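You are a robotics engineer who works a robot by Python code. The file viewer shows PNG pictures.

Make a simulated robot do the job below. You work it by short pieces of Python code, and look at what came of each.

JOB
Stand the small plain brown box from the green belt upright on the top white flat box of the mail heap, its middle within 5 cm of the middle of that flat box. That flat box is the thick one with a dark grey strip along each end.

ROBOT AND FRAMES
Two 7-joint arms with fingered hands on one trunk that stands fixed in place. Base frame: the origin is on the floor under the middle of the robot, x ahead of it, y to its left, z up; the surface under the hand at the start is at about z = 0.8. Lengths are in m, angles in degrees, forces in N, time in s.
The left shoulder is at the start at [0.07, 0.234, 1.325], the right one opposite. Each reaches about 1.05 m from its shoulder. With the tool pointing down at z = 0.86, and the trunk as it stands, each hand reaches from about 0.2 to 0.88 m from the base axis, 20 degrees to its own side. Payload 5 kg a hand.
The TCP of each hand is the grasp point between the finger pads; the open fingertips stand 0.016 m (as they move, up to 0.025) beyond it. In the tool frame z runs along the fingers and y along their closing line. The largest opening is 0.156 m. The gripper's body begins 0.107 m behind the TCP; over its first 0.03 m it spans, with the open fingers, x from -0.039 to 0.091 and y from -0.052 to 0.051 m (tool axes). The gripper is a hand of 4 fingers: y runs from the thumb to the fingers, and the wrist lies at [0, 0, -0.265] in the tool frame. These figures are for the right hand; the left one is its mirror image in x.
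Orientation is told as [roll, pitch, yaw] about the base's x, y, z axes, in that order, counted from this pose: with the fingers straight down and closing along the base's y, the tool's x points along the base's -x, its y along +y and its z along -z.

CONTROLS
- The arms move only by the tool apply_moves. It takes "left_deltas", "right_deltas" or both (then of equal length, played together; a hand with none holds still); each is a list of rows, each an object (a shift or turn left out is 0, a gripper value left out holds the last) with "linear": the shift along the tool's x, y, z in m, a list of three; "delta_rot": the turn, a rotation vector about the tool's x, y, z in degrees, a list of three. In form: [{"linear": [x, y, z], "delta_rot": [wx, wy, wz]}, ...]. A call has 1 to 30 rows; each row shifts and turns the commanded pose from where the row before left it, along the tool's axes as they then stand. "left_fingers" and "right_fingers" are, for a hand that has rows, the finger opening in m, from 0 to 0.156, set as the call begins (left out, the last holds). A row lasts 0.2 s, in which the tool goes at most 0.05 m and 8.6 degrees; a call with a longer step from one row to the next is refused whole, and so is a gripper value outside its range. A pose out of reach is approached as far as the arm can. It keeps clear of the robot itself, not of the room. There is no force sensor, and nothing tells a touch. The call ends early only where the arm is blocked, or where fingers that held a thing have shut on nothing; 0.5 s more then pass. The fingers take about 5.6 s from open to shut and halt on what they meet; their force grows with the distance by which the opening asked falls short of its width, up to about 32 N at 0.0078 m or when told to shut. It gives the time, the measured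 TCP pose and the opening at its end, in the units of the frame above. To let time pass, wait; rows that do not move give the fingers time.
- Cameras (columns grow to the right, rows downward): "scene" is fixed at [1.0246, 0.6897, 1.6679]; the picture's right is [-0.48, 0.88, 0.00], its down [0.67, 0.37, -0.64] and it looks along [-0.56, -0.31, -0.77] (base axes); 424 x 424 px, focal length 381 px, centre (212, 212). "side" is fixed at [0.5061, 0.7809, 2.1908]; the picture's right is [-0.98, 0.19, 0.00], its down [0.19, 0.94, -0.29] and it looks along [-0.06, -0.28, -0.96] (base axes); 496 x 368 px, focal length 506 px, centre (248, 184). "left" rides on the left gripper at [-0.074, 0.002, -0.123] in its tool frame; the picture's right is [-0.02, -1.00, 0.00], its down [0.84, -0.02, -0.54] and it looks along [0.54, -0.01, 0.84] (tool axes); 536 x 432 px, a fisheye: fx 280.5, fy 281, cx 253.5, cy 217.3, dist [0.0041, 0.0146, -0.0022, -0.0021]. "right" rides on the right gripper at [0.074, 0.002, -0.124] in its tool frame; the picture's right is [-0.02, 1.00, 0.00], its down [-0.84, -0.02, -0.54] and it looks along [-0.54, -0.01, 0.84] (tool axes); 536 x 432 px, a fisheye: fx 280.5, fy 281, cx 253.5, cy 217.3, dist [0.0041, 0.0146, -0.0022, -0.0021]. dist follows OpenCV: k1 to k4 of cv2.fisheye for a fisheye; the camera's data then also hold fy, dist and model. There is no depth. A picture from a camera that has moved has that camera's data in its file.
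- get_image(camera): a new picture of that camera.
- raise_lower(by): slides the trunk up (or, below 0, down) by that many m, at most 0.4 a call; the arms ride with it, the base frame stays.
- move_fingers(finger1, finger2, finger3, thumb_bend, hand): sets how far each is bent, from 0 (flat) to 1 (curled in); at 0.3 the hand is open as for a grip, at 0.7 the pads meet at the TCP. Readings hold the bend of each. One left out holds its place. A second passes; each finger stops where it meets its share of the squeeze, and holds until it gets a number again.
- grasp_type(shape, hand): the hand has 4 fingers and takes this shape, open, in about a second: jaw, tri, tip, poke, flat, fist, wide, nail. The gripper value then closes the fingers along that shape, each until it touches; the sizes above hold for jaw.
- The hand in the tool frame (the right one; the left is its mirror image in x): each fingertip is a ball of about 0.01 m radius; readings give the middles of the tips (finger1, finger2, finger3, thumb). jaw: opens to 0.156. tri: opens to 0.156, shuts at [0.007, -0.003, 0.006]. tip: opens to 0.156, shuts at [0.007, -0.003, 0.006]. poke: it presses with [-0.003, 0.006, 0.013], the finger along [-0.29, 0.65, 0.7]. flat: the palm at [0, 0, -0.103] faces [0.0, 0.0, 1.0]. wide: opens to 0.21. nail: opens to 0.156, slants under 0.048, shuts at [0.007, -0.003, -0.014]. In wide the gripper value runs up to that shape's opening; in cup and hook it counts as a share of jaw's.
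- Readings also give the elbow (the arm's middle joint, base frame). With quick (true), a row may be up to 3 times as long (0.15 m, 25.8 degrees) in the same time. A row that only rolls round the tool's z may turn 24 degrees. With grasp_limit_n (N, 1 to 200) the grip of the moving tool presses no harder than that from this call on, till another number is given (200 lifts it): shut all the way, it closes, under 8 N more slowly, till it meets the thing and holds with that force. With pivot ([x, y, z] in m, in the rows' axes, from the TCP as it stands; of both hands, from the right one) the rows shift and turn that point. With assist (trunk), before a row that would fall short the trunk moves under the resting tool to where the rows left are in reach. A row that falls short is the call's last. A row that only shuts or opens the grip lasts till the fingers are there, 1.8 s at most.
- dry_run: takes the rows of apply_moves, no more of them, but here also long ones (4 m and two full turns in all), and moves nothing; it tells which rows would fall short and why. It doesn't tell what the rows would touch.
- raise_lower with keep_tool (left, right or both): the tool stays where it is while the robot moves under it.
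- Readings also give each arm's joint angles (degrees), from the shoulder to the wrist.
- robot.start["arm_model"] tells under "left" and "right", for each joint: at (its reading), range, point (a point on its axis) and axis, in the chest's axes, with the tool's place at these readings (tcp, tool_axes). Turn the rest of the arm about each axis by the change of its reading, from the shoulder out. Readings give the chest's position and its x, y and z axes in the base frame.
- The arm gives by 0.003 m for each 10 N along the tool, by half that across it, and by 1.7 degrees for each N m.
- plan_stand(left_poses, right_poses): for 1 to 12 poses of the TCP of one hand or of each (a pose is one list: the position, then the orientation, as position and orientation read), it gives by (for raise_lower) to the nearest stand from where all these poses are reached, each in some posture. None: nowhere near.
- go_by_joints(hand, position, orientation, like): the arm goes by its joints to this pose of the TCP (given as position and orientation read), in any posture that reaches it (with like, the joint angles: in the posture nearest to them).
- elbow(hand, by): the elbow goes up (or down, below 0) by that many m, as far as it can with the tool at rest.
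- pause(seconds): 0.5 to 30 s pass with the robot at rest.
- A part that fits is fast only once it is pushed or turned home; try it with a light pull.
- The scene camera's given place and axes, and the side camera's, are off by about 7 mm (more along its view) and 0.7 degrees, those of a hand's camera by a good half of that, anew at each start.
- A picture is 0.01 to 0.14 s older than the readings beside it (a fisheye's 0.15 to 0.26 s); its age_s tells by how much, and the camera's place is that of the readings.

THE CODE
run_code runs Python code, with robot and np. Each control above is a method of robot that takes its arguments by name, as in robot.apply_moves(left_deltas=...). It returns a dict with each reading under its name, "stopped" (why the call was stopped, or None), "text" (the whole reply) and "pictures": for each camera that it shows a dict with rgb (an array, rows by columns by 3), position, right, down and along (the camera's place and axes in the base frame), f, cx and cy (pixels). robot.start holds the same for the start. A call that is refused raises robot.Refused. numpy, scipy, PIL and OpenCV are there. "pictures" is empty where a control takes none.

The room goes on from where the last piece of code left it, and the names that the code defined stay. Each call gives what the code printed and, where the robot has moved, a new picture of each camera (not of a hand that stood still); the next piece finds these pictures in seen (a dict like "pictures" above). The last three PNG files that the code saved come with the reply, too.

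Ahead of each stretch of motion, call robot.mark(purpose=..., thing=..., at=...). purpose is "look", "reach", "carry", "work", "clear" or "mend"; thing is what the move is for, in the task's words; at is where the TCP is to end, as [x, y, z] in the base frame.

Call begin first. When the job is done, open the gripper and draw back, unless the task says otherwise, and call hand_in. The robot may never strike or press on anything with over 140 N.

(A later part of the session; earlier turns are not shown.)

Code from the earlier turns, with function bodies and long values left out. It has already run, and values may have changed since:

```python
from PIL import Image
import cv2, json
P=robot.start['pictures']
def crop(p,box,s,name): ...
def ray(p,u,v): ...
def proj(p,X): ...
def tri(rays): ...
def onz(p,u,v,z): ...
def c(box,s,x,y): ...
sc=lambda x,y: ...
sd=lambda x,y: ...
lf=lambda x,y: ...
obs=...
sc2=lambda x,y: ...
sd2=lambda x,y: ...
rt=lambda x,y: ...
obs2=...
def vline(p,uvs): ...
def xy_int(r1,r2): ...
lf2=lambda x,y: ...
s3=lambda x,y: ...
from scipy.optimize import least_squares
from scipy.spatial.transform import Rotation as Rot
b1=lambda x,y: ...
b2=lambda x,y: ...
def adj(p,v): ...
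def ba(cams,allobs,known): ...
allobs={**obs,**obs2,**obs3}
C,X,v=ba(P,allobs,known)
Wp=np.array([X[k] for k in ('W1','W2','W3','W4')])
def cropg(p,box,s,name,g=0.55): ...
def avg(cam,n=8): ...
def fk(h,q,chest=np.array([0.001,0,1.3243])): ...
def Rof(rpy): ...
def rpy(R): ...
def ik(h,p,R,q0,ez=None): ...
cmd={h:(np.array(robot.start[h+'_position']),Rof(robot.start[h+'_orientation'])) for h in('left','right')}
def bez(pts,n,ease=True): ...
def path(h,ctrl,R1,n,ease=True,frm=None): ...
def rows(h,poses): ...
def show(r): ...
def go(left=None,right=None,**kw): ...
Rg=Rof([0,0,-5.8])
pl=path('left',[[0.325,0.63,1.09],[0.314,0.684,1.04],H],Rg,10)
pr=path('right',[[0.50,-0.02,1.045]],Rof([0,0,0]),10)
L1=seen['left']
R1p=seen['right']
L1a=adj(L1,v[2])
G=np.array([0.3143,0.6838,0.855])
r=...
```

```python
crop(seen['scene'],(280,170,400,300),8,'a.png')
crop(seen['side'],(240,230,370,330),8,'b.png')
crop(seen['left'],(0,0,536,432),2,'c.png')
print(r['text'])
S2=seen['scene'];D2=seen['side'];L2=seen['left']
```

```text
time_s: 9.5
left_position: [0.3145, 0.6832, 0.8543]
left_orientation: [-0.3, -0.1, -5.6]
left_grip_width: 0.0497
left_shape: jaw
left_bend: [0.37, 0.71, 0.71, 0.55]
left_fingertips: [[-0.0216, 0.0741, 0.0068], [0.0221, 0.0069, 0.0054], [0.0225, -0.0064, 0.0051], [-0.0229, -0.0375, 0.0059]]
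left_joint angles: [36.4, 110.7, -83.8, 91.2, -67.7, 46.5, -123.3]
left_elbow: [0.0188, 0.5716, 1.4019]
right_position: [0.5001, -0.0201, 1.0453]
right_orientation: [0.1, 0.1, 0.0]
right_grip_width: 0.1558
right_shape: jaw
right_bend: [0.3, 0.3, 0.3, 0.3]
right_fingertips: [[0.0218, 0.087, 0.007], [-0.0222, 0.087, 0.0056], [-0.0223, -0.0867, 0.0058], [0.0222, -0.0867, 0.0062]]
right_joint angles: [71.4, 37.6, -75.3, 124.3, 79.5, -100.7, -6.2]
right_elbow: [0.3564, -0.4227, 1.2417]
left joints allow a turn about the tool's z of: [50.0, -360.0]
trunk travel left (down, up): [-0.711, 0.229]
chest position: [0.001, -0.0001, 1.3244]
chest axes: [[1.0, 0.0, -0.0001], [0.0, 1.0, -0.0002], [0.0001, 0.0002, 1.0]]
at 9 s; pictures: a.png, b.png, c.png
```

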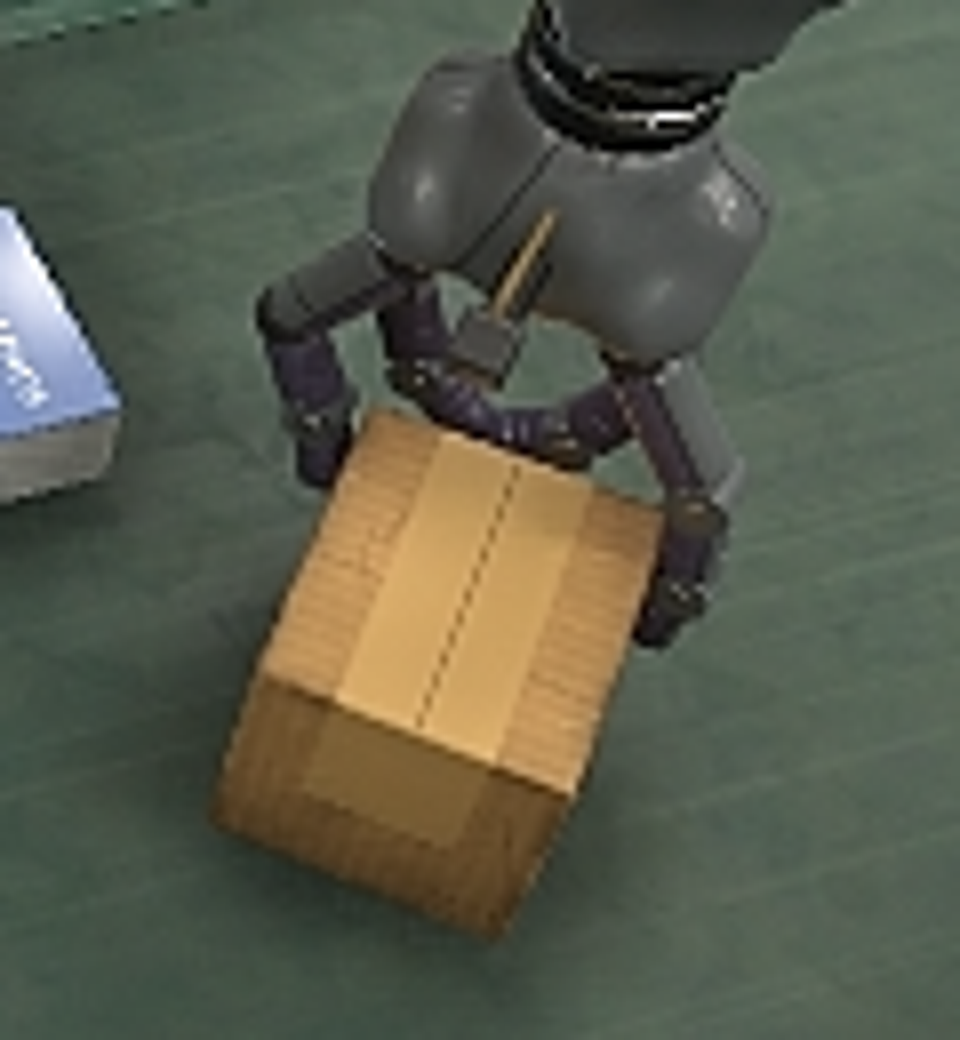

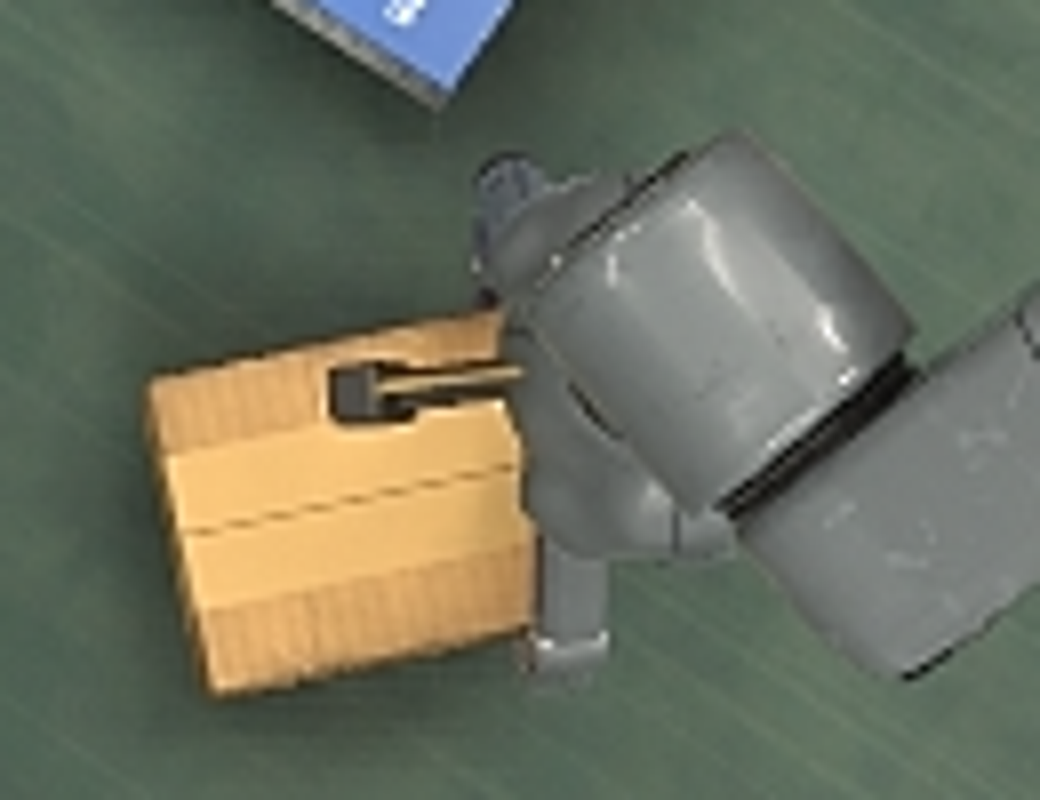

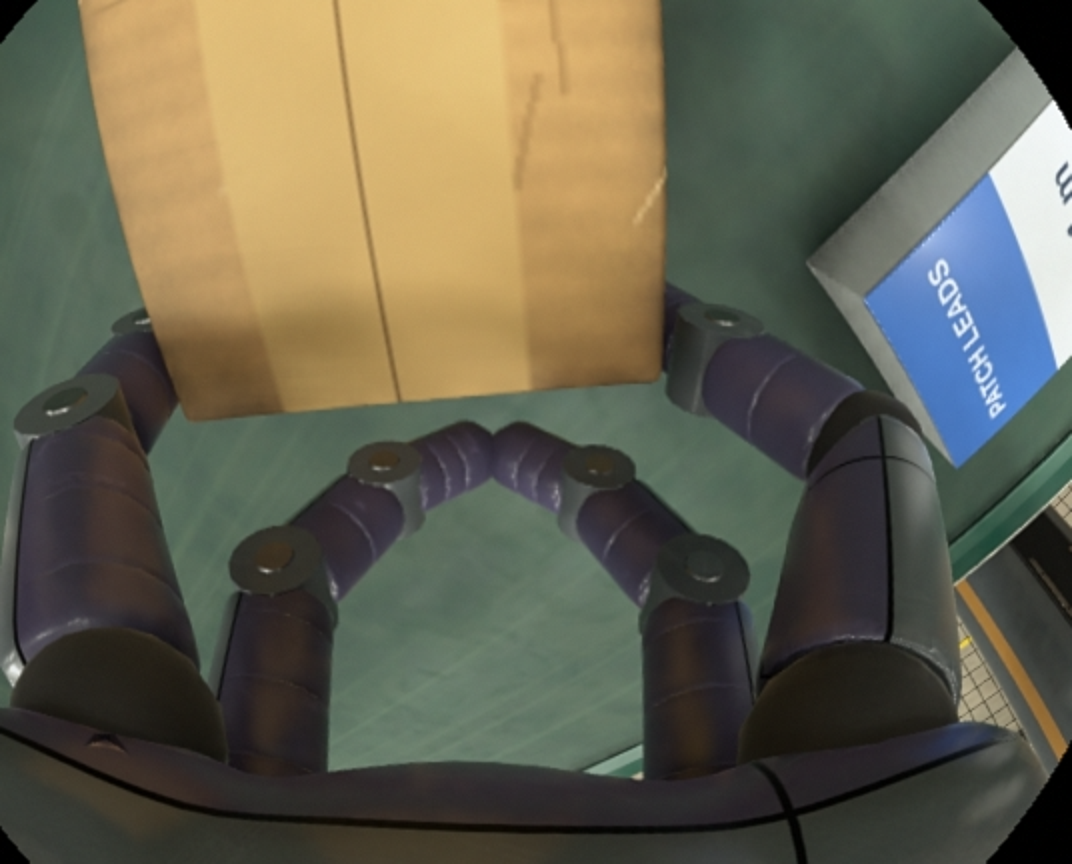

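```python
sc=lambda x,y:c((280,170),8,x,y); sd=lambda x,y:c((240,230),8,x,y); lf=lambda x,y:c((0,0),2,x,y)
C2=dict(scene=C['scene'],side=C['side'],left=adj(L2,v[2]))
o2={'A':dict(scene=sc(259,665),side=sd(148,384)),'B':dict(scene=sc(573,795),side=sd(219,692)),
'C':dict(scene=sc(668,513),left=lf(187,421)),'D':dict(scene=sc(370,405),left=lf(661,380)),}
cs=[]
for k,o in o2.items():
    Xp,e=tri([ray(C2[n],*uv) for n,uv in o.items()]);z=[onz(C2[n],*uv,0.8906) for n,uv in o.items()];print(k,Xp,e,z);cs.append(np.mean(z,0))
cs=np.array(cs);d=cs[0]+cs[1]-cs[2]-cs[3];e=cs[1]+cs[2]-cs[0]-cs[3]
print(cs.mean(0),np.degrees(np.arctan2(d[1],d[0])),np.degrees(np.arctan2(-e[0],e[1])))
a=onz(C2['left'],*lf(398,400),0.8906);b=onz(C2['left'],*lf(336,2),0.8906);print(a,b,np.degrees(np.arctan2(*(b-a)[1::-1])))
print(onz(C['scene'],*sc(208,822),0.8),onz(C['scene'],*sc(500,944),0.8))
```

```text
A [0.4541 0.653  0.894 ] [0.0001, 0.0001] [array([0.4516, 0.6527, 0.8906]), array([0.454 , 0.6528, 0.8906])]
B [0.4511 0.7498 0.8893] [0.0001, 0.0001] [array([0.4521, 0.7498, 0.8906]), array([0.4512, 0.7498, 0.8906])]
C [0.3348 0.7481 0.8896] [0.0008, 0.0008] [array([0.3347, 0.7483, 0.8906]), array([0.3361, 0.7467, 0.8906])]
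D [0.3381 0.6514 0.8924] [0.0, 0.0] [array([0.3365, 0.6513, 0.8906]), array([0.3371, 0.6509, 0.8906])]
[0.3942 0.7003 0.8906] 0.9805713493336261 0.7627698843114832
[0.3367 0.6997 0.8906] [0.4064 0.6996 0.8906] -0.04653385627646096
[0.4522 0.6537 0.8   ] [0.4511 0.7509 0.8   ]
at 9 s; pictures: none, as the robot has not moved
```

```python
G2=np.array([0.394,0.7004,0.855]);Rg2=Rof([0,0,0.4])
robot.mark(purpose='mend',thing='small plain brown box',at=G2.tolist())
r=robot.apply_moves(left_deltas=[{}],left_fingers=0.146)
print(r['time_s'],r['left_fingertips'])
k=0
while min(abs(t[1]) for t in r['left_fingertips'])<0.074 and k<4:
    r=robot.apply_moves(left_deltas=[{}]*3,left_fingers=0.146);k+=1
    print(r['time_s'],r['left_fingertips'])
Sx=robot.get_image(camera='scene')['pictures']['scene']
def brown(p,box):
    a=p['rgb'][box[1]:box[3],box[0]:box[2]].astype(int);m=(a[...,0]-a[...,2]>35)&(a[...,0]>a[...,1]+10)
    ys,xs=np.nonzero(m);return np.array([xs.mean()+box[0],ys.mean()+box[1]])
db=brown(Sx,(296,190,424,330))-brown(S2,(296,190,424,330));print('box shift px',db)
if np.linalg.norm(db)<2 and min(abs(t[1]) for t in r['left_fingertips'])>=0.074:
    r=go(left=path('left',[[0.322,0.7,0.855],[0.34,0.7,0.855],G2],Rg2,5))
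```

```text
11.3 [[-0.0221, 0.0883, 0.0061], [0.0219, 0.0823, 0.0061], [0.0212, -0.0815, 0.0067], [-0.022, -0.0824, 0.0052]]
box shift px [0.016  0.0452]
stopped None
time_s 12.8
left_position [0.3951, 0.6993, 0.8553]
left_orientation [0.1, 0.3, 0.5]
left_grip_width 0.1479
left_shape jaw
left_bend [0.3, 0.33, 0.33, 0.32]
left_fingertips [[-0.0221, 0.0883, 0.0061], [0.0219, 0.0823, 0.0061], [0.0212, -0.0815, 0.0067], [-0.022, -0.0824, 0.0052]]
left_joint angles [35.9, 99.7, -74.1, 79.2, -72.6, 55.5, -114.3]
left_elbow [0.0614, 0.5859, 1.352]
right_position [0.5004, -0.0201, 1.0452]
right_orientation [0.1, 0.1, 0.0]
right_grip_width 0.1558
right_shape jaw
right_bend [0.3, 0.3, 0.3, 0.3]
right_fingertips [[0.0218, 0.087, 0.007], [-0.0222, 0.087, 0.0056], [-0.0223, -0.0867, 0.0058], [0.0222, -0.0867, 0.0062]]
right_joint angles [71.4, 37.6, -75.3, 124.3, 79.5, -100.7, -6.2]
right_elbow [0.3564, -0.4227, 1.2417]
left joints allow a turn about the tool's z of [50.0, -280.0]
trunk travel left (down, up) [-0.711, 0.229]
chest position [0.0013, -0.0001, 1.3244]
at 13 s; pictures: scene, left, side
```

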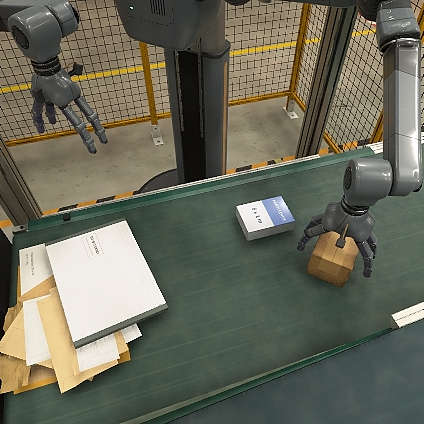

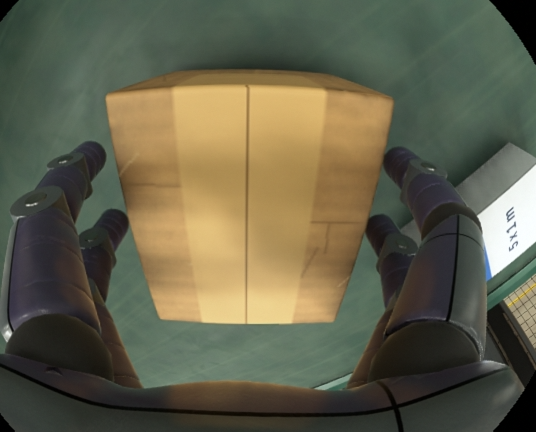

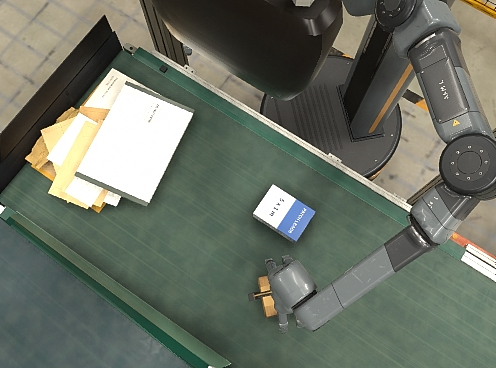

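```python
L3=adj(seen['left'],v[2])
cs=np.array([onz(L3,*uv,0.8906) for uv in [(395,99),(106,95),(160,319),(334,321)]]);print(cs,cs.mean(0))
robot.mark(purpose='mend',thing='small plain brown box',at=G2.tolist())
r=go(left=[(G2,Rg2)],left_fingers=0.082,grasp_limit_n=20)
```

```text
[[0.4576 0.6516 0.8906]
 [0.4564 0.7491 0.8906]
 [0.3382 0.7484 0.8906]
 [0.3405 0.6507 0.8906]] [0.3982 0.6999 0.8906]
stopped None
time_s 14.6
left_position [0.3941, 0.7015, 0.8543]
left_orientation [0.0, 0.2, 0.5]
left_grip_width 0.0923
left_shape jaw
left_bend [0.47, 0.47, 0.46, 0.46]
left_fingertips [[-0.0219, 0.0538, 0.0056], [0.0223, 0.0531, 0.0056], [0.0221, -0.0568, 0.0056], [-0.0217, -0.0576, 0.0066]]
left_joint angles [36.0, 99.8, -74.3, 79.2, -72.5, 55.3, -114.4]
left_elbow [0.0597, 0.5861, 1.351]
right_position [0.5001, -0.02, 1.0453]
right_orientation [0.0, 0.1, 0.0]
right_grip_width 0.1558
right_shape jaw
right_bend [0.3, 0.3, 0.3, 0.3]
right_fingertips [[0.0218, 0.087, 0.007], [-0.0222, 0.087, 0.0056], [-0.0223, -0.0867, 0.0058], [0.0222, -0.0867, 0.0062]]
right_joint angles [71.4, 37.6, -75.3, 124.3, 79.5, -100.7, -6.2]
right_elbow [0.3564, -0.4227, 1.2417]
left joints allow a turn about the tool's z of [50.0, -280.0]
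trunk travel left (down, up) [-0.711, 0.229]
chest position [0.0011, -0.0, 1.3244]
at 15 s; pictures: scene, left, side
```

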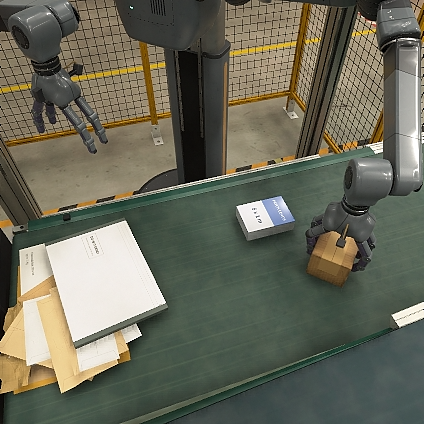

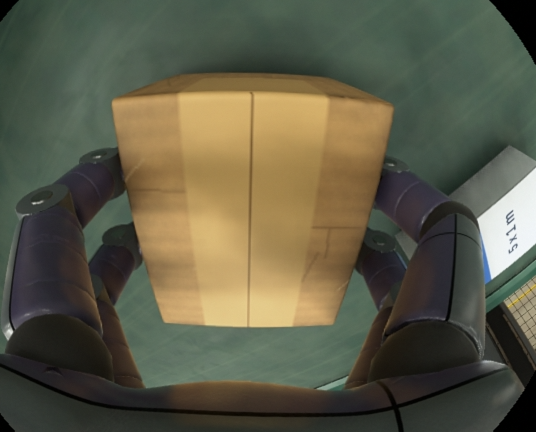

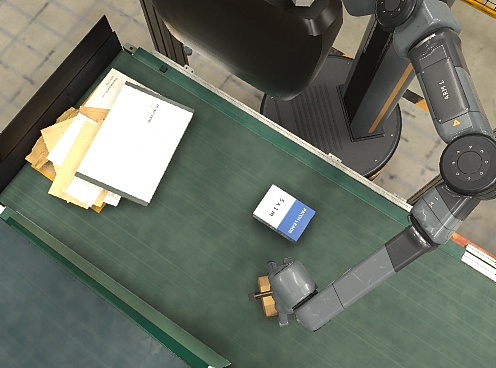

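```python
L4=seen['left'];rg=r
Fc=Wp.mean(0);nrm=np.linalg.svd(Wp-Fc)[2][2];nrm*=np.sign(nrm[2])
ax=np.cross([0,0,1],nrm);Rt=Rot.from_rotvec(ax/np.linalg.norm(ax)*np.arcsin(np.linalg.norm(ax))).as_matrix()
Rp=Rt@Rof([0,0,-33]);Tp=Fc+nrm*0.0548;Hp=Tp+[0,0,0.03]
U=G2+[0.003,-0.004,0.06]
pc=path('left',[U+[0.01,-0.015,0.05],[0.58,0.47,0.96],Hp+[-0.01,0.015,0.06],Hp],Rp,16,frm=(U,Rg2))
q=np.array(r['left_joint angles'])
for p,R in [(U,Rg2)]+pc:
    q=ik('left',p,R,q);print(p,fk('left',q)[2][3])
robot.mark(purpose='carry',thing='small plain brown box',at=Tp.tolist())
r=go(left=[(G2+[0,0,0.012],Rg2),(G2+[0.001,-0.001,0.035],Rg2),(U,Rg2)])
```

```text
[0.397  0.6964 0.915 ] [0.0414 0.5806 1.38  ]
[0.4038 0.6873 0.927 ] [0.0399 0.58   1.3826]
[0.4229 0.6622 0.9388] [0.0438 0.5809 1.3793]
[0.4475 0.6289 0.9466] [0.0534 0.583  1.3692]
[0.472  0.5948 0.9515] [0.0665 0.5849 1.3547]
[0.4961 0.5604 0.9548] [0.0831 0.5858 1.3369]
[0.5198 0.5256 0.9571] [0.1029 0.5847 1.317 ]
[0.5431 0.4905 0.9586] [0.1258 0.5808 1.2964]
[0.566  0.4551 0.9594] [0.151  0.5737 1.2767]
[0.5886 0.4194 0.9595] [0.178  0.5631 1.2587]
[0.6107 0.3835 0.9588] [0.2058 0.5491 1.2431]
[0.6324 0.3474 0.9573] [0.2338 0.5319 1.2302]
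[0.6537 0.311  0.9545] [0.2611 0.5115 1.2196]
[0.6744 0.2746 0.9498] [0.2871 0.4882 1.2112]
[0.6944 0.2384 0.9415] [0.3111 0.4621 1.2042]
[0.709  0.2114 0.928 ] [0.3274 0.4401 1.198 ]
[0.714  0.2026 0.9149] [0.3319 0.4314 1.1935]
stopped None
time_s 15.7
left_position [0.3972, 0.697, 0.9166]
left_orientation [0.2, 0.0, 0.5]
left_grip_width 0.0923
left_shape jaw
left_bend [0.47, 0.48, 0.46, 0.46]
left_fingertips [[-0.0219, 0.0538, 0.0056], [0.0223, 0.0531, 0.0056], [0.0221, -0.0568, 0.0056], [-0.0217, -0.0576, 0.0066]]
left_joint angles [40.4, 105.0, -72.5, 83.9, -73.4, 61.1, -113.0]
left_elbow [0.0375, 0.5799, 1.3776]
right_position [0.4995, -0.0187, 1.0459]
right_orientation [0.1, 0.1, 0.0]
right_grip_width 0.1558
right_shape jaw
right_bend [0.3, 0.3, 0.3, 0.3]
right_fingertips [[0.0218, 0.087, 0.007], [-0.0222, 0.087, 0.0056], [-0.0223, -0.0867, 0.0058], [0.0222, -0.0867, 0.0062]]
right_joint angles [71.4, 37.6, -75.3, 124.3, 79.5, -100.7, -6.2]
right_elbow [0.3564, -0.4227, 1.2417]
left joints allow a turn about the tool's z of [60.0, -290.0]
trunk travel left (down, up) [-0.711, 0.229]
chest position [0.0014, 0.0001, 1.3247]
at 16 s; pictures: scene, left, side
```

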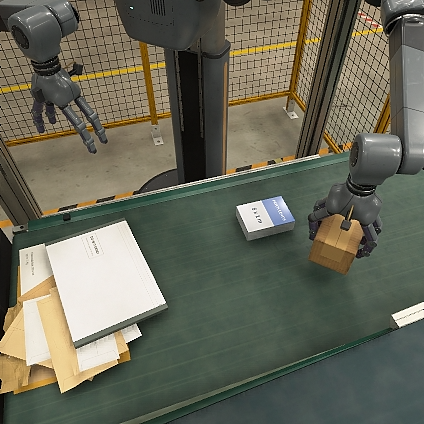

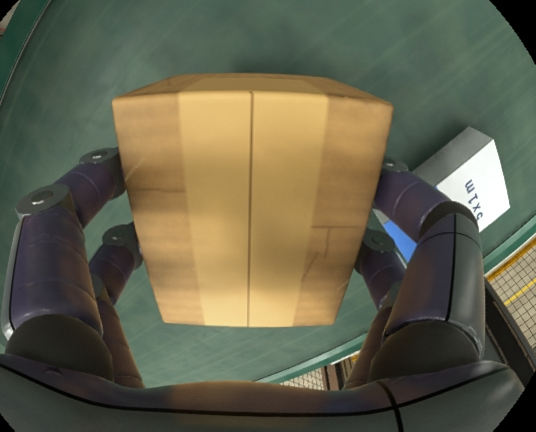

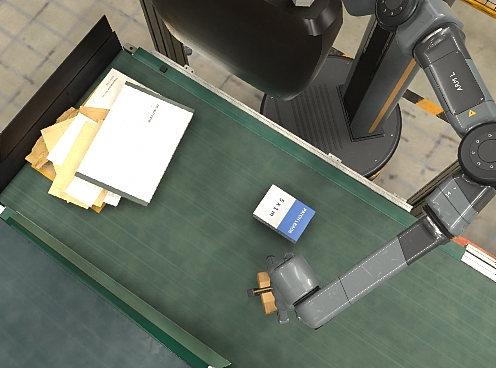

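```python
t=robot.dry_run(left_deltas=rows('left',pc))['text'];print(t)
if t.startswith('every row'):
    robot.mark(purpose='carry',thing='small plain brown box',at=Tp.tolist())
    r=go(left=pc)
print(Hp,rpy(Rp))
```

```text
every row is in reach
left fingertips at the last pose, as now bent (base frame): [[0.762, 0.235, 0.913], [0.725, 0.259, 0.909], [0.664, 0.166, 0.907], [0.701, 0.142, 0.91]]
stopped None
time_s 19.5
left_position [0.7135, 0.2014, 0.9156]
left_orientation [1.1, -4.5, -33.2]
left_grip_width 0.0923
left_shape jaw
left_bend [0.47, 0.48, 0.46, 0.46]
left_fingertips [[-0.0219, 0.0538, 0.0056], [0.0223, 0.0531, 0.0056], [0.0221, -0.0568, 0.0056], [-0.0217, -0.0576, 0.0066]]
left_joint angles [60.3, 38.8, -62.1, 70.9, -114.6, 85.4, -96.7]
left_elbow [0.3329, 0.4281, 1.1955]
right_position [0.4999, -0.0205, 1.0448]
right_orientation [0.1, 0.1, 0.0]
right_grip_width 0.1558
right_shape jaw
right_bend [0.3, 0.3, 0.3, 0.3]
right_fingertips [[0.0218, 0.087, 0.007], [-0.0222, 0.087, 0.0056], [-0.0223, -0.0867, 0.0058], [0.0222, -0.0867, 0.0062]]
right_joint angles [71.4, 37.6, -75.3, 124.3, 79.5, -100.8, -6.2]
right_elbow [0.3535, -0.4223, 1.2389]
left joints allow a turn about the tool's z of [70.0, -290.0]
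trunk travel left (down, up) [-0.711, 0.229]
chest position [0.0015, -0.0004, 1.3242]
[0.714  0.2026 0.9149] [  0.9661  -4.5424 -33.0383]
at 20 s; pictures: scene, left, side
```

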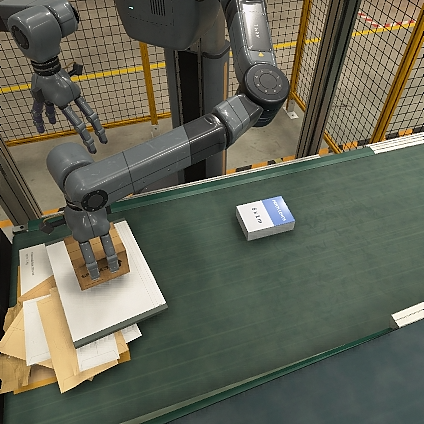

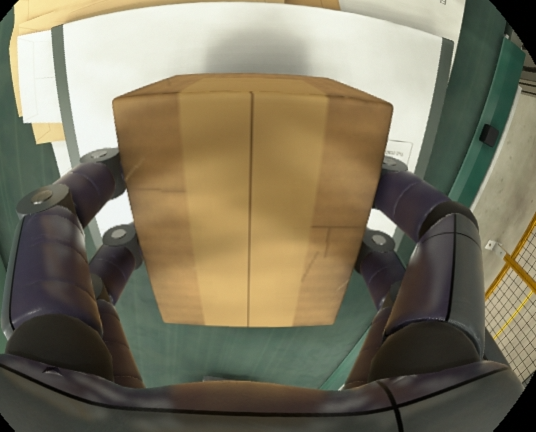

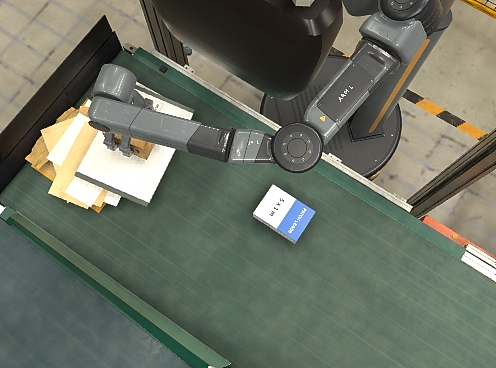

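```python
L5=seen['left'];L5a=adj(L5,v[2]);S5=seen['scene']
for k,uv in dict(W1=(442.5,38),G1=(454,41),W4=(63,24.5),G4=(51,27)).items():
    print(k,proj(L5a,X[k]),uv,tri([ray(L5a,*uv)]+[ray(C[n],*p) for n,p in obs2[k].items()]),X[k])
a=onz(L5a,442.5,38,X['W1'][2]);b=onz(L5a,63,24.5,X['W4'][2]);print(np.linalg.norm(a-b),np.linalg.norm(X['W1']-X['W4']))
R5=robot.get_image(camera='right')['pictures']['right']
crop(R5,(220,130,420,350),5,'a.png');crop(S5,(30,190,190,360),6,'b.png')
```

```text
W1 [437.5484  40.6745] (442.5, 38) (array([0.7275, 0.016 , 0.8375]), [0.0038, 0.0013, 0.0019, 0.0007]) [0.7275 0.0167 0.8361]
G1 [449.2     44.8904] (454, 41) (array([0.7207, 0.0048, 0.8363]), [0.0041, 0.0013, 0.0015, 0.0017]) [0.7201 0.0055 0.8346]
W4 [66.1138 29.6513] (63, 24.5) (array([0.8934, 0.2619, 0.8438]), [0.0034, 0.0014, 0.0021]) [0.8921 0.262  0.8418]
G4 [58.8291 31.7659] (51, 27) (array([0.9003, 0.2719, 0.844 ]), [0.0042, 0.002, 0.0029]) [0.8988 0.2705 0.838 ]
0.3035278031922683 0.29548475836954413
at 20 s; pictures: a.png, b.png
```

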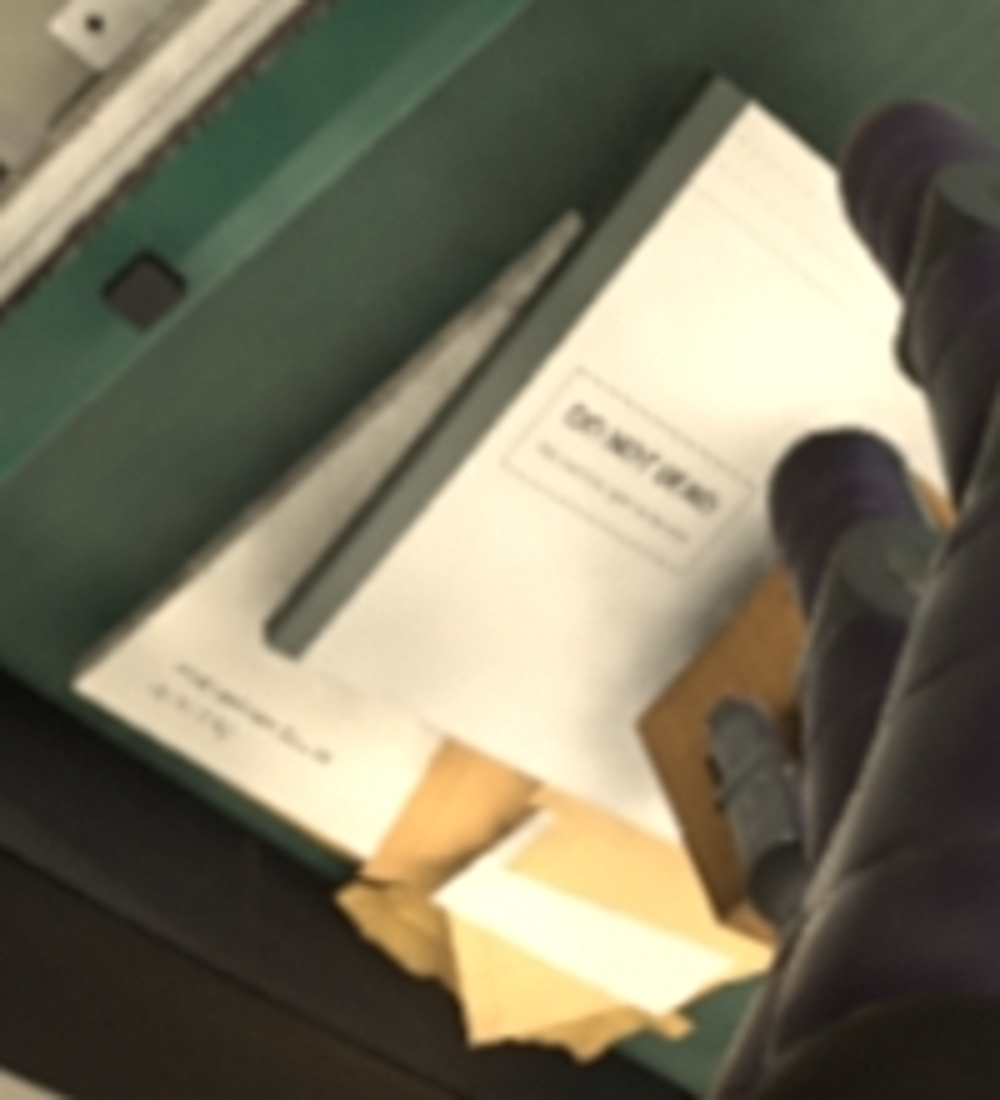

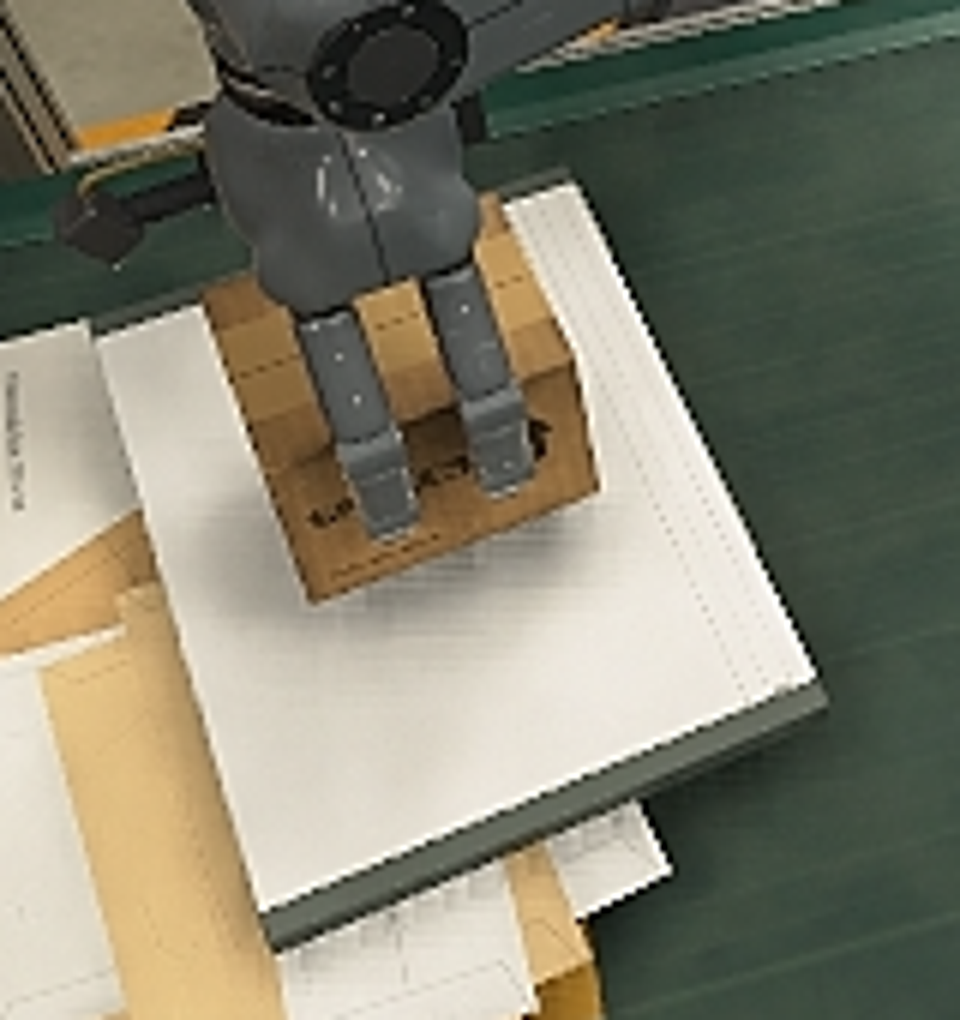

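```python
def adjc(p,w):
    M=np.array([p['right'],p['down'],p['along']]).T
    return adj(p,np.r_[M@w[:3],M@w[3:]])
views=dict(scene=(P['scene'],0),right=(P['right'],1),left=(P['left'],2),side=(P['side'],3),L1=(L1,2),L5=(L5,2),R5=(R5,1))
import copy
ao=copy.deepcopy(allobs)
for k,uv in zip(list(obs)[:4],[c((140,40),4,739,152),c((140,40),4,134,137),c((140,40),4,185,739),c((140,40),4,666,746)]): ao[k]['L1']=uv
ao['L1']['L1']=c((140,40),4,927,289)
for k,uv in dict(W1=(442.5,38),G1=(454,41),W4=(63,24.5),G4=(51,27)).items(): ao[k]['L5']=(uv[0]-.5,uv[1]-.5)
r5=lambda x,y:c((220,130),5,x,y);s5=lambda x,y:c((30,190),6,x,y)
for k,uv in dict(W1=r5(300,660),W2=r5(752,99),G2=r5(718,72),G1=r5(270,642),env=r5(72,686)).items(): ao[k]['R5']=uv
ao['hAb']=dict(R5=r5(638,722),L5=(326,77));ao['hBb']=dict(scene=s5(311,605),L5=(177,74.5))
ao['hA']=dict(R5=r5(722,918),L5=(393,104),scene=s5(200,292));ao['hB']=dict(L5=(112,99),scene=s5(268,474))
ao['hC']=dict(L5=(163,322),scene=s5(577,362));ao['hD']=dict(L5=(333,324),scene=s5(495,191))
keys=list(ao);X0=[tri([ray(views[n][0],*uv) for n,uv in ao[k].items()])[0] for k in keys]
hv=['right','left','L1','L5','R5']
def cams(x):
    Cc={n:adjc(p,x[6*i:6*i+6]) for n,(p,i) in views.items()}
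    for j,n in enumerate(hv): Cc[n]=adj(Cc[n],x[24+6*j:30+6*j])
    return Cc
def res(x):
    Cc=cams(x);r=[]
    for i in range(4):
        s=1 if i in(0,3) else .6
        r+=list(x[6*i:6*i+3]/(np.array([.005,.005,.008])*s))+list(x[6*i+3:6*i+6]/np.radians(.5*s))
    for j in range(5): r+=list(x[24+6*j:27+6*j]/0.001)+list(x[27+6*j:30+6*j]/0.002)
    for j,k in enumerate(keys):
        for n,uv in ao[k].items(): r+=list((proj(Cc[n],x[54+3*j:57+3*j])-uv)/(1.0 if n in('L5','L1') else .5))
    return np.array(r)
s=least_squares(res,np.r_[np.zeros(54),np.ravel(X0)],loss='soft_l1');print(np.sqrt(np.mean(s.fun**2)))
X2={k:s.x[54+3*j:57+3*j] for j,k in enumerate(keys)};CC=cams(s.x)
for k in X2:print(k,X2[k])
Wq=np.array([X2[k] for k in('W1','W2','W3','W4')]);F2=Wq.mean(0);n2=np.linalg.svd(Wq-F2)[2][2];n2*=np.sign(n2[2]);print(F2,n2)
print({k:round(float((X2[k]-F2)@n2),4) for k in keys if k[0]=='h'})
```

```text
0.4483903282999839
A(+x,-y) [0.3684 0.6286 0.8834]
B(+x,+y) [0.3788 0.7271 0.8832]
C(-x,+y) [0.2605 0.7392 0.8828]
D(-x,-y) [0.25   0.6406 0.8822]
Ab [0.369  0.6288 0.7943]
Bb [0.3774 0.7266 0.7885]
W1 [0.7287 0.0156 0.836 ]
W2 [0.5463 0.1394 0.8174]
W3 [0.7109 0.3843 0.8227]
W4 [0.8941 0.2607 0.8416]
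G1 [0.7217 0.0047 0.8347]
G2 [0.5392 0.1288 0.8168]
G3 [0.717  0.3937 0.8219]
G4 [0.9013 0.2708 0.8417]
env [ 0.7624 -0.0613  0.8102]
L1 [0.334  0.5718 0.833 ]
L2 [0.262  0.5014 0.8306]
L3 [0.3615 0.4023 0.8344]
L4 [0.433  0.4733 0.8385]
hAb [0.7416 0.1258 0.8577]
hBb [0.7928 0.2049 0.8625]
hA [0.7324 0.1264 0.9467]
hB [0.7855 0.2082 0.9513]
hC [0.6867 0.2736 0.9418]
hD [0.6337 0.1923 0.9396]
[0.72   0.2    0.8294] [-0.0805  0.032   0.9962]
{'hAb': 0.0241, 'hBb': 0.0272, 'hA': 0.1135, 'hB': 0.1164, 'hC': 0.117, 'hD': 0.1165}
at 20 s; pictures: none, as the robot has not moved
```

```python
T=Hp-n2*0.0285+[0,0,0]
robot.mark(purpose='carry',thing='small plain brown box',at=T.tolist())
r=go(left=[(Hp-n2*d,Rp) for d in (0.010,0.020,0.0255,0.0285)])
print(T)
```

```text
stopped None
time_s 20.5
left_position [0.716, 0.2014, 0.8901]
left_orientation [0.8, -4.5, -33.2]
left_grip_width 0.0922
left_shape jaw
left_bend [0.47, 0.48, 0.46, 0.46]
left_fingertips [[-0.0219, 0.0538, 0.0056], [0.0223, 0.0531, 0.0056], [0.0221, -0.0568, 0.0056], [-0.0217, -0.0576, 0.0066]]
left_joint angles [59.1, 37.6, -62.7, 68.4, -115.1, 82.9, -97.7]
left_elbow [0.3308, 0.4261, 1.1868]
right_position [0.4994, -0.0205, 1.0452]
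right_orientation [0.1, 0.1, 0.0]
right_grip_width 0.1558
right_shape jaw
right_bend [0.3, 0.3, 0.3, 0.3]
right_fingertips [[0.0218, 0.087, 0.007], [-0.0222, 0.087, 0.0056], [-0.0223, -0.0867, 0.0058], [0.0222, -0.0867, 0.0062]]
right_joint angles [71.4, 37.6, -75.3, 124.3, 79.5, -100.8, -6.2]
right_elbow [0.354, -0.4223, 1.2386]
left joints allow a turn about the tool's z of [70.0, -290.0]
trunk travel left (down, up) [-0.711, 0.229]
chest position [0.0008, -0.0002, 1.3243]
[0.7163 0.2017 0.8865]
at 21 s; pictures: scene, left, side
```

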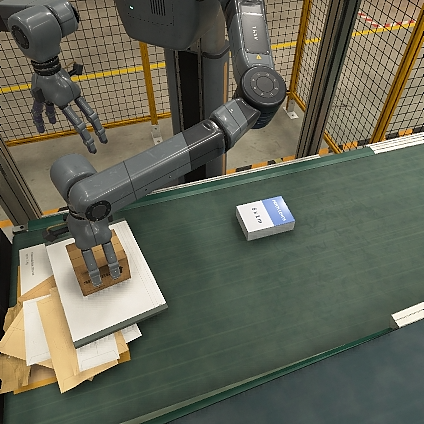

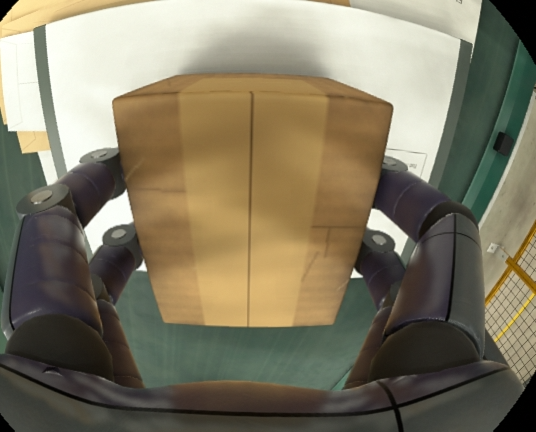

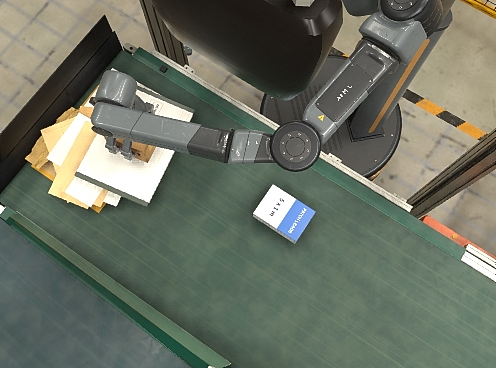

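```python
E=np.array([0.685,0.25,1.025])
robot.mark(purpose='clear',thing='small plain brown box',at=E.tolist())
r=robot.apply_moves(left_deltas=[{}],left_fingers=0.14);print(r['time_s'],r['left_position'],r['left_fingertips'])
if min(abs(t[1]) for t in r['left_fingertips'])>0.07:
    r=go(left=path('left',[T+n2*0.08,T+n2*0.12,E],Rp,6))
```

```text
22.1 [0.7156, 0.2025, 0.8879] [[-0.0219, 0.0793, 0.0067], [0.0219, 0.0799, 0.0073], [0.0227, -0.0789, 0.0069], [-0.0224, -0.0794, 0.0065]]
stopped None
time_s 23.7
left_position [0.6833, 0.2503, 1.0251]
left_orientation [1.0, -4.8, -33.2]
left_grip_width 0.1414
left_shape jaw
left_bend [0.34, 0.34, 0.34, 0.34]
left_fingertips [[-0.0219, 0.0793, 0.0067], [0.0219, 0.0799, 0.0073], [0.0227, -0.0789, 0.0069], [-0.0224, -0.0794, 0.0065]]
left_joint angles [65.0, 48.8, -58.6, 81.6, -108.5, 94.2, -96.4]
left_elbow [0.3099, 0.4795, 1.2324]
right_position [0.4995, -0.0204, 1.045]
right_orientation [0.1, 0.1, 0.0]
right_grip_width 0.1558
right_shape jaw
right_bend [0.3, 0.3, 0.3, 0.3]
right_fingertips [[0.0218, 0.087, 0.007], [-0.0222, 0.087, 0.0056], [-0.0223, -0.0867, 0.0058], [0.0222, -0.0867, 0.0062]]
right_joint angles [71.3, 37.6, -75.2, 124.3, 79.5, -100.8, -6.2]
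right_elbow [0.3521, -0.4244, 1.2373]
left joints allow a turn about the tool's z of [70.0, -280.0]
trunk travel left (down, up) [-0.711, 0.229]
chest position [0.001, -0.0, 1.3242]
at 24 s; pictures: scene, left, side
```

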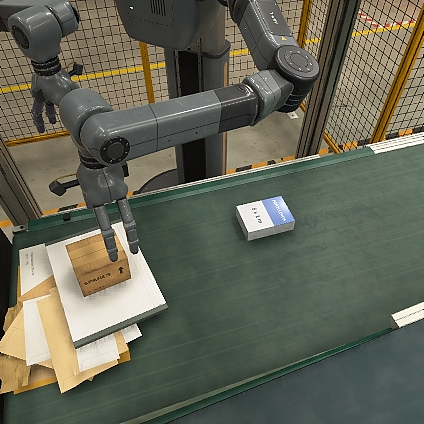

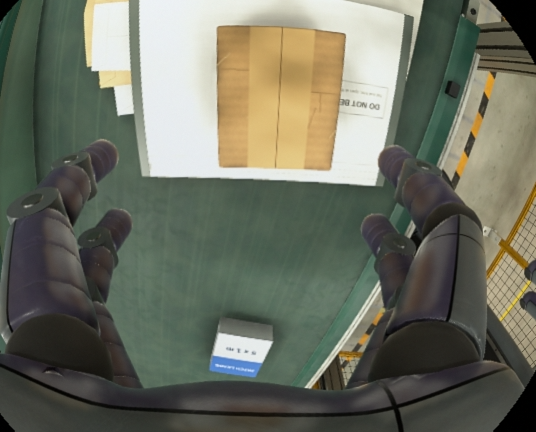

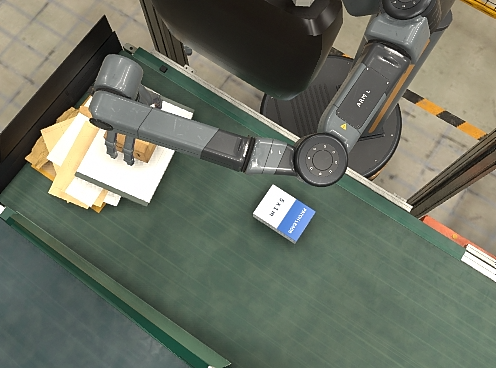

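```python
L6=adjc(seen['left'],s.x[12:18])
def onplane(p,uv,X0,n):
    o,d=ray(p,*uv);return o+d*((X0-o)@n)/(d@n)
cs=np.array([onplane(L6,uv,F2+n2*0.089,n2) for uv in [(346,34),(217,26),(219,167),(331,170)]])
print(np.linalg.norm(cs-np.roll(cs,1,0),axis=1),'middle offset',(cs.mean(0)-n2*0.0445-F2)[:2])
a0=seen['left']['rgb'].astype(float)
robot.pause(seconds=1.5)
L7=robot.get_image(camera='left')['pictures']['left'];S7=robot.get_image(camera='scene')['pictures']['scene']
print(cv2.phaseCorrelate(a0[10:190,195:365].mean(2),L7['rgb'][10:190,195:365].astype(float).mean(2)))
Image.fromarray(np.hstack([P['scene']['rgb'][180:410,0:310],S7['rgb'][180:410,0:310]])).resize((1550,575),Image.BICUBIC).save('a.png')
```

```text
[0.1202 0.1005 0.1205 0.1013] middle offset [-0.0081  0.0065]
((0.2098996856829416, 0.191588641353178), 0.2792364971425169)
at 25 s; pictures: scene, side, a.png
```

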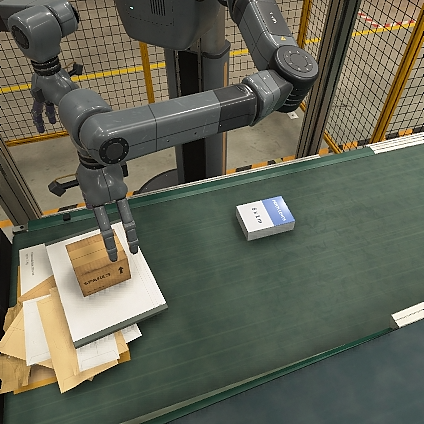

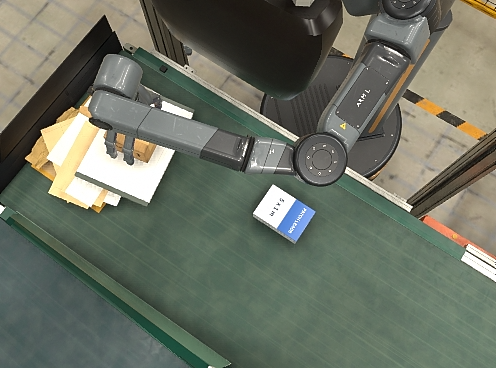

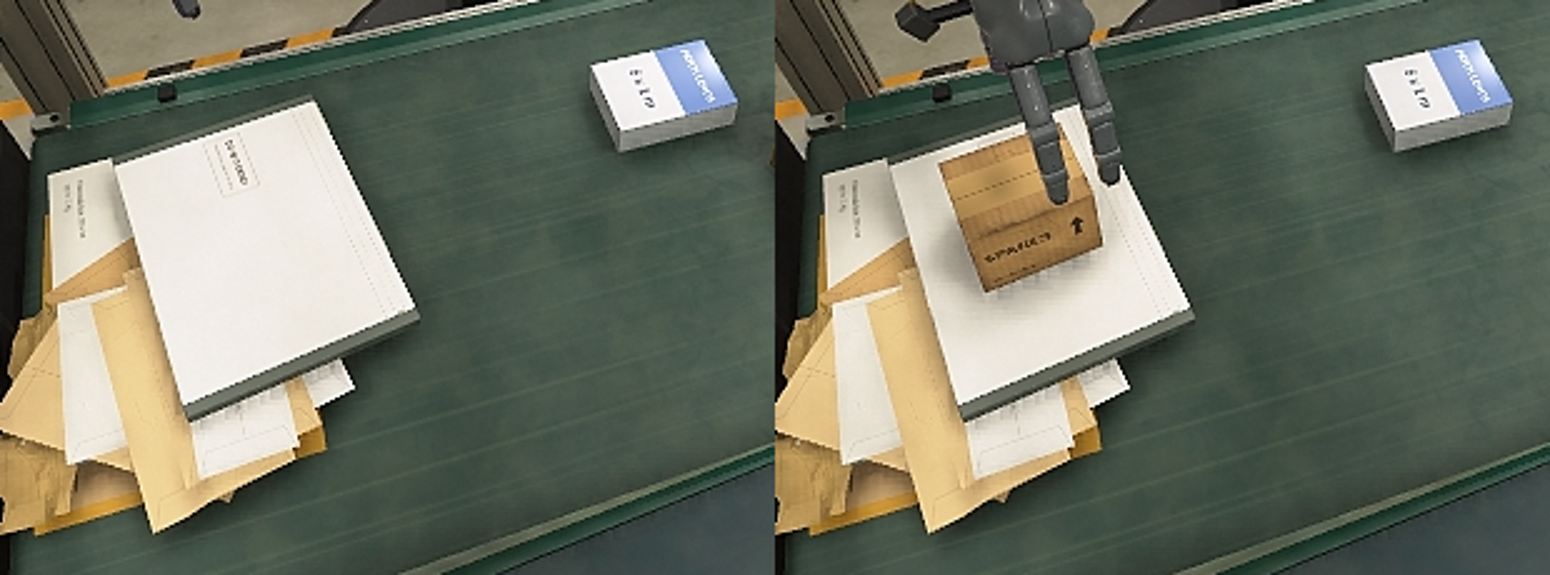

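Request:
hand_in()

```text
Handed in.
```

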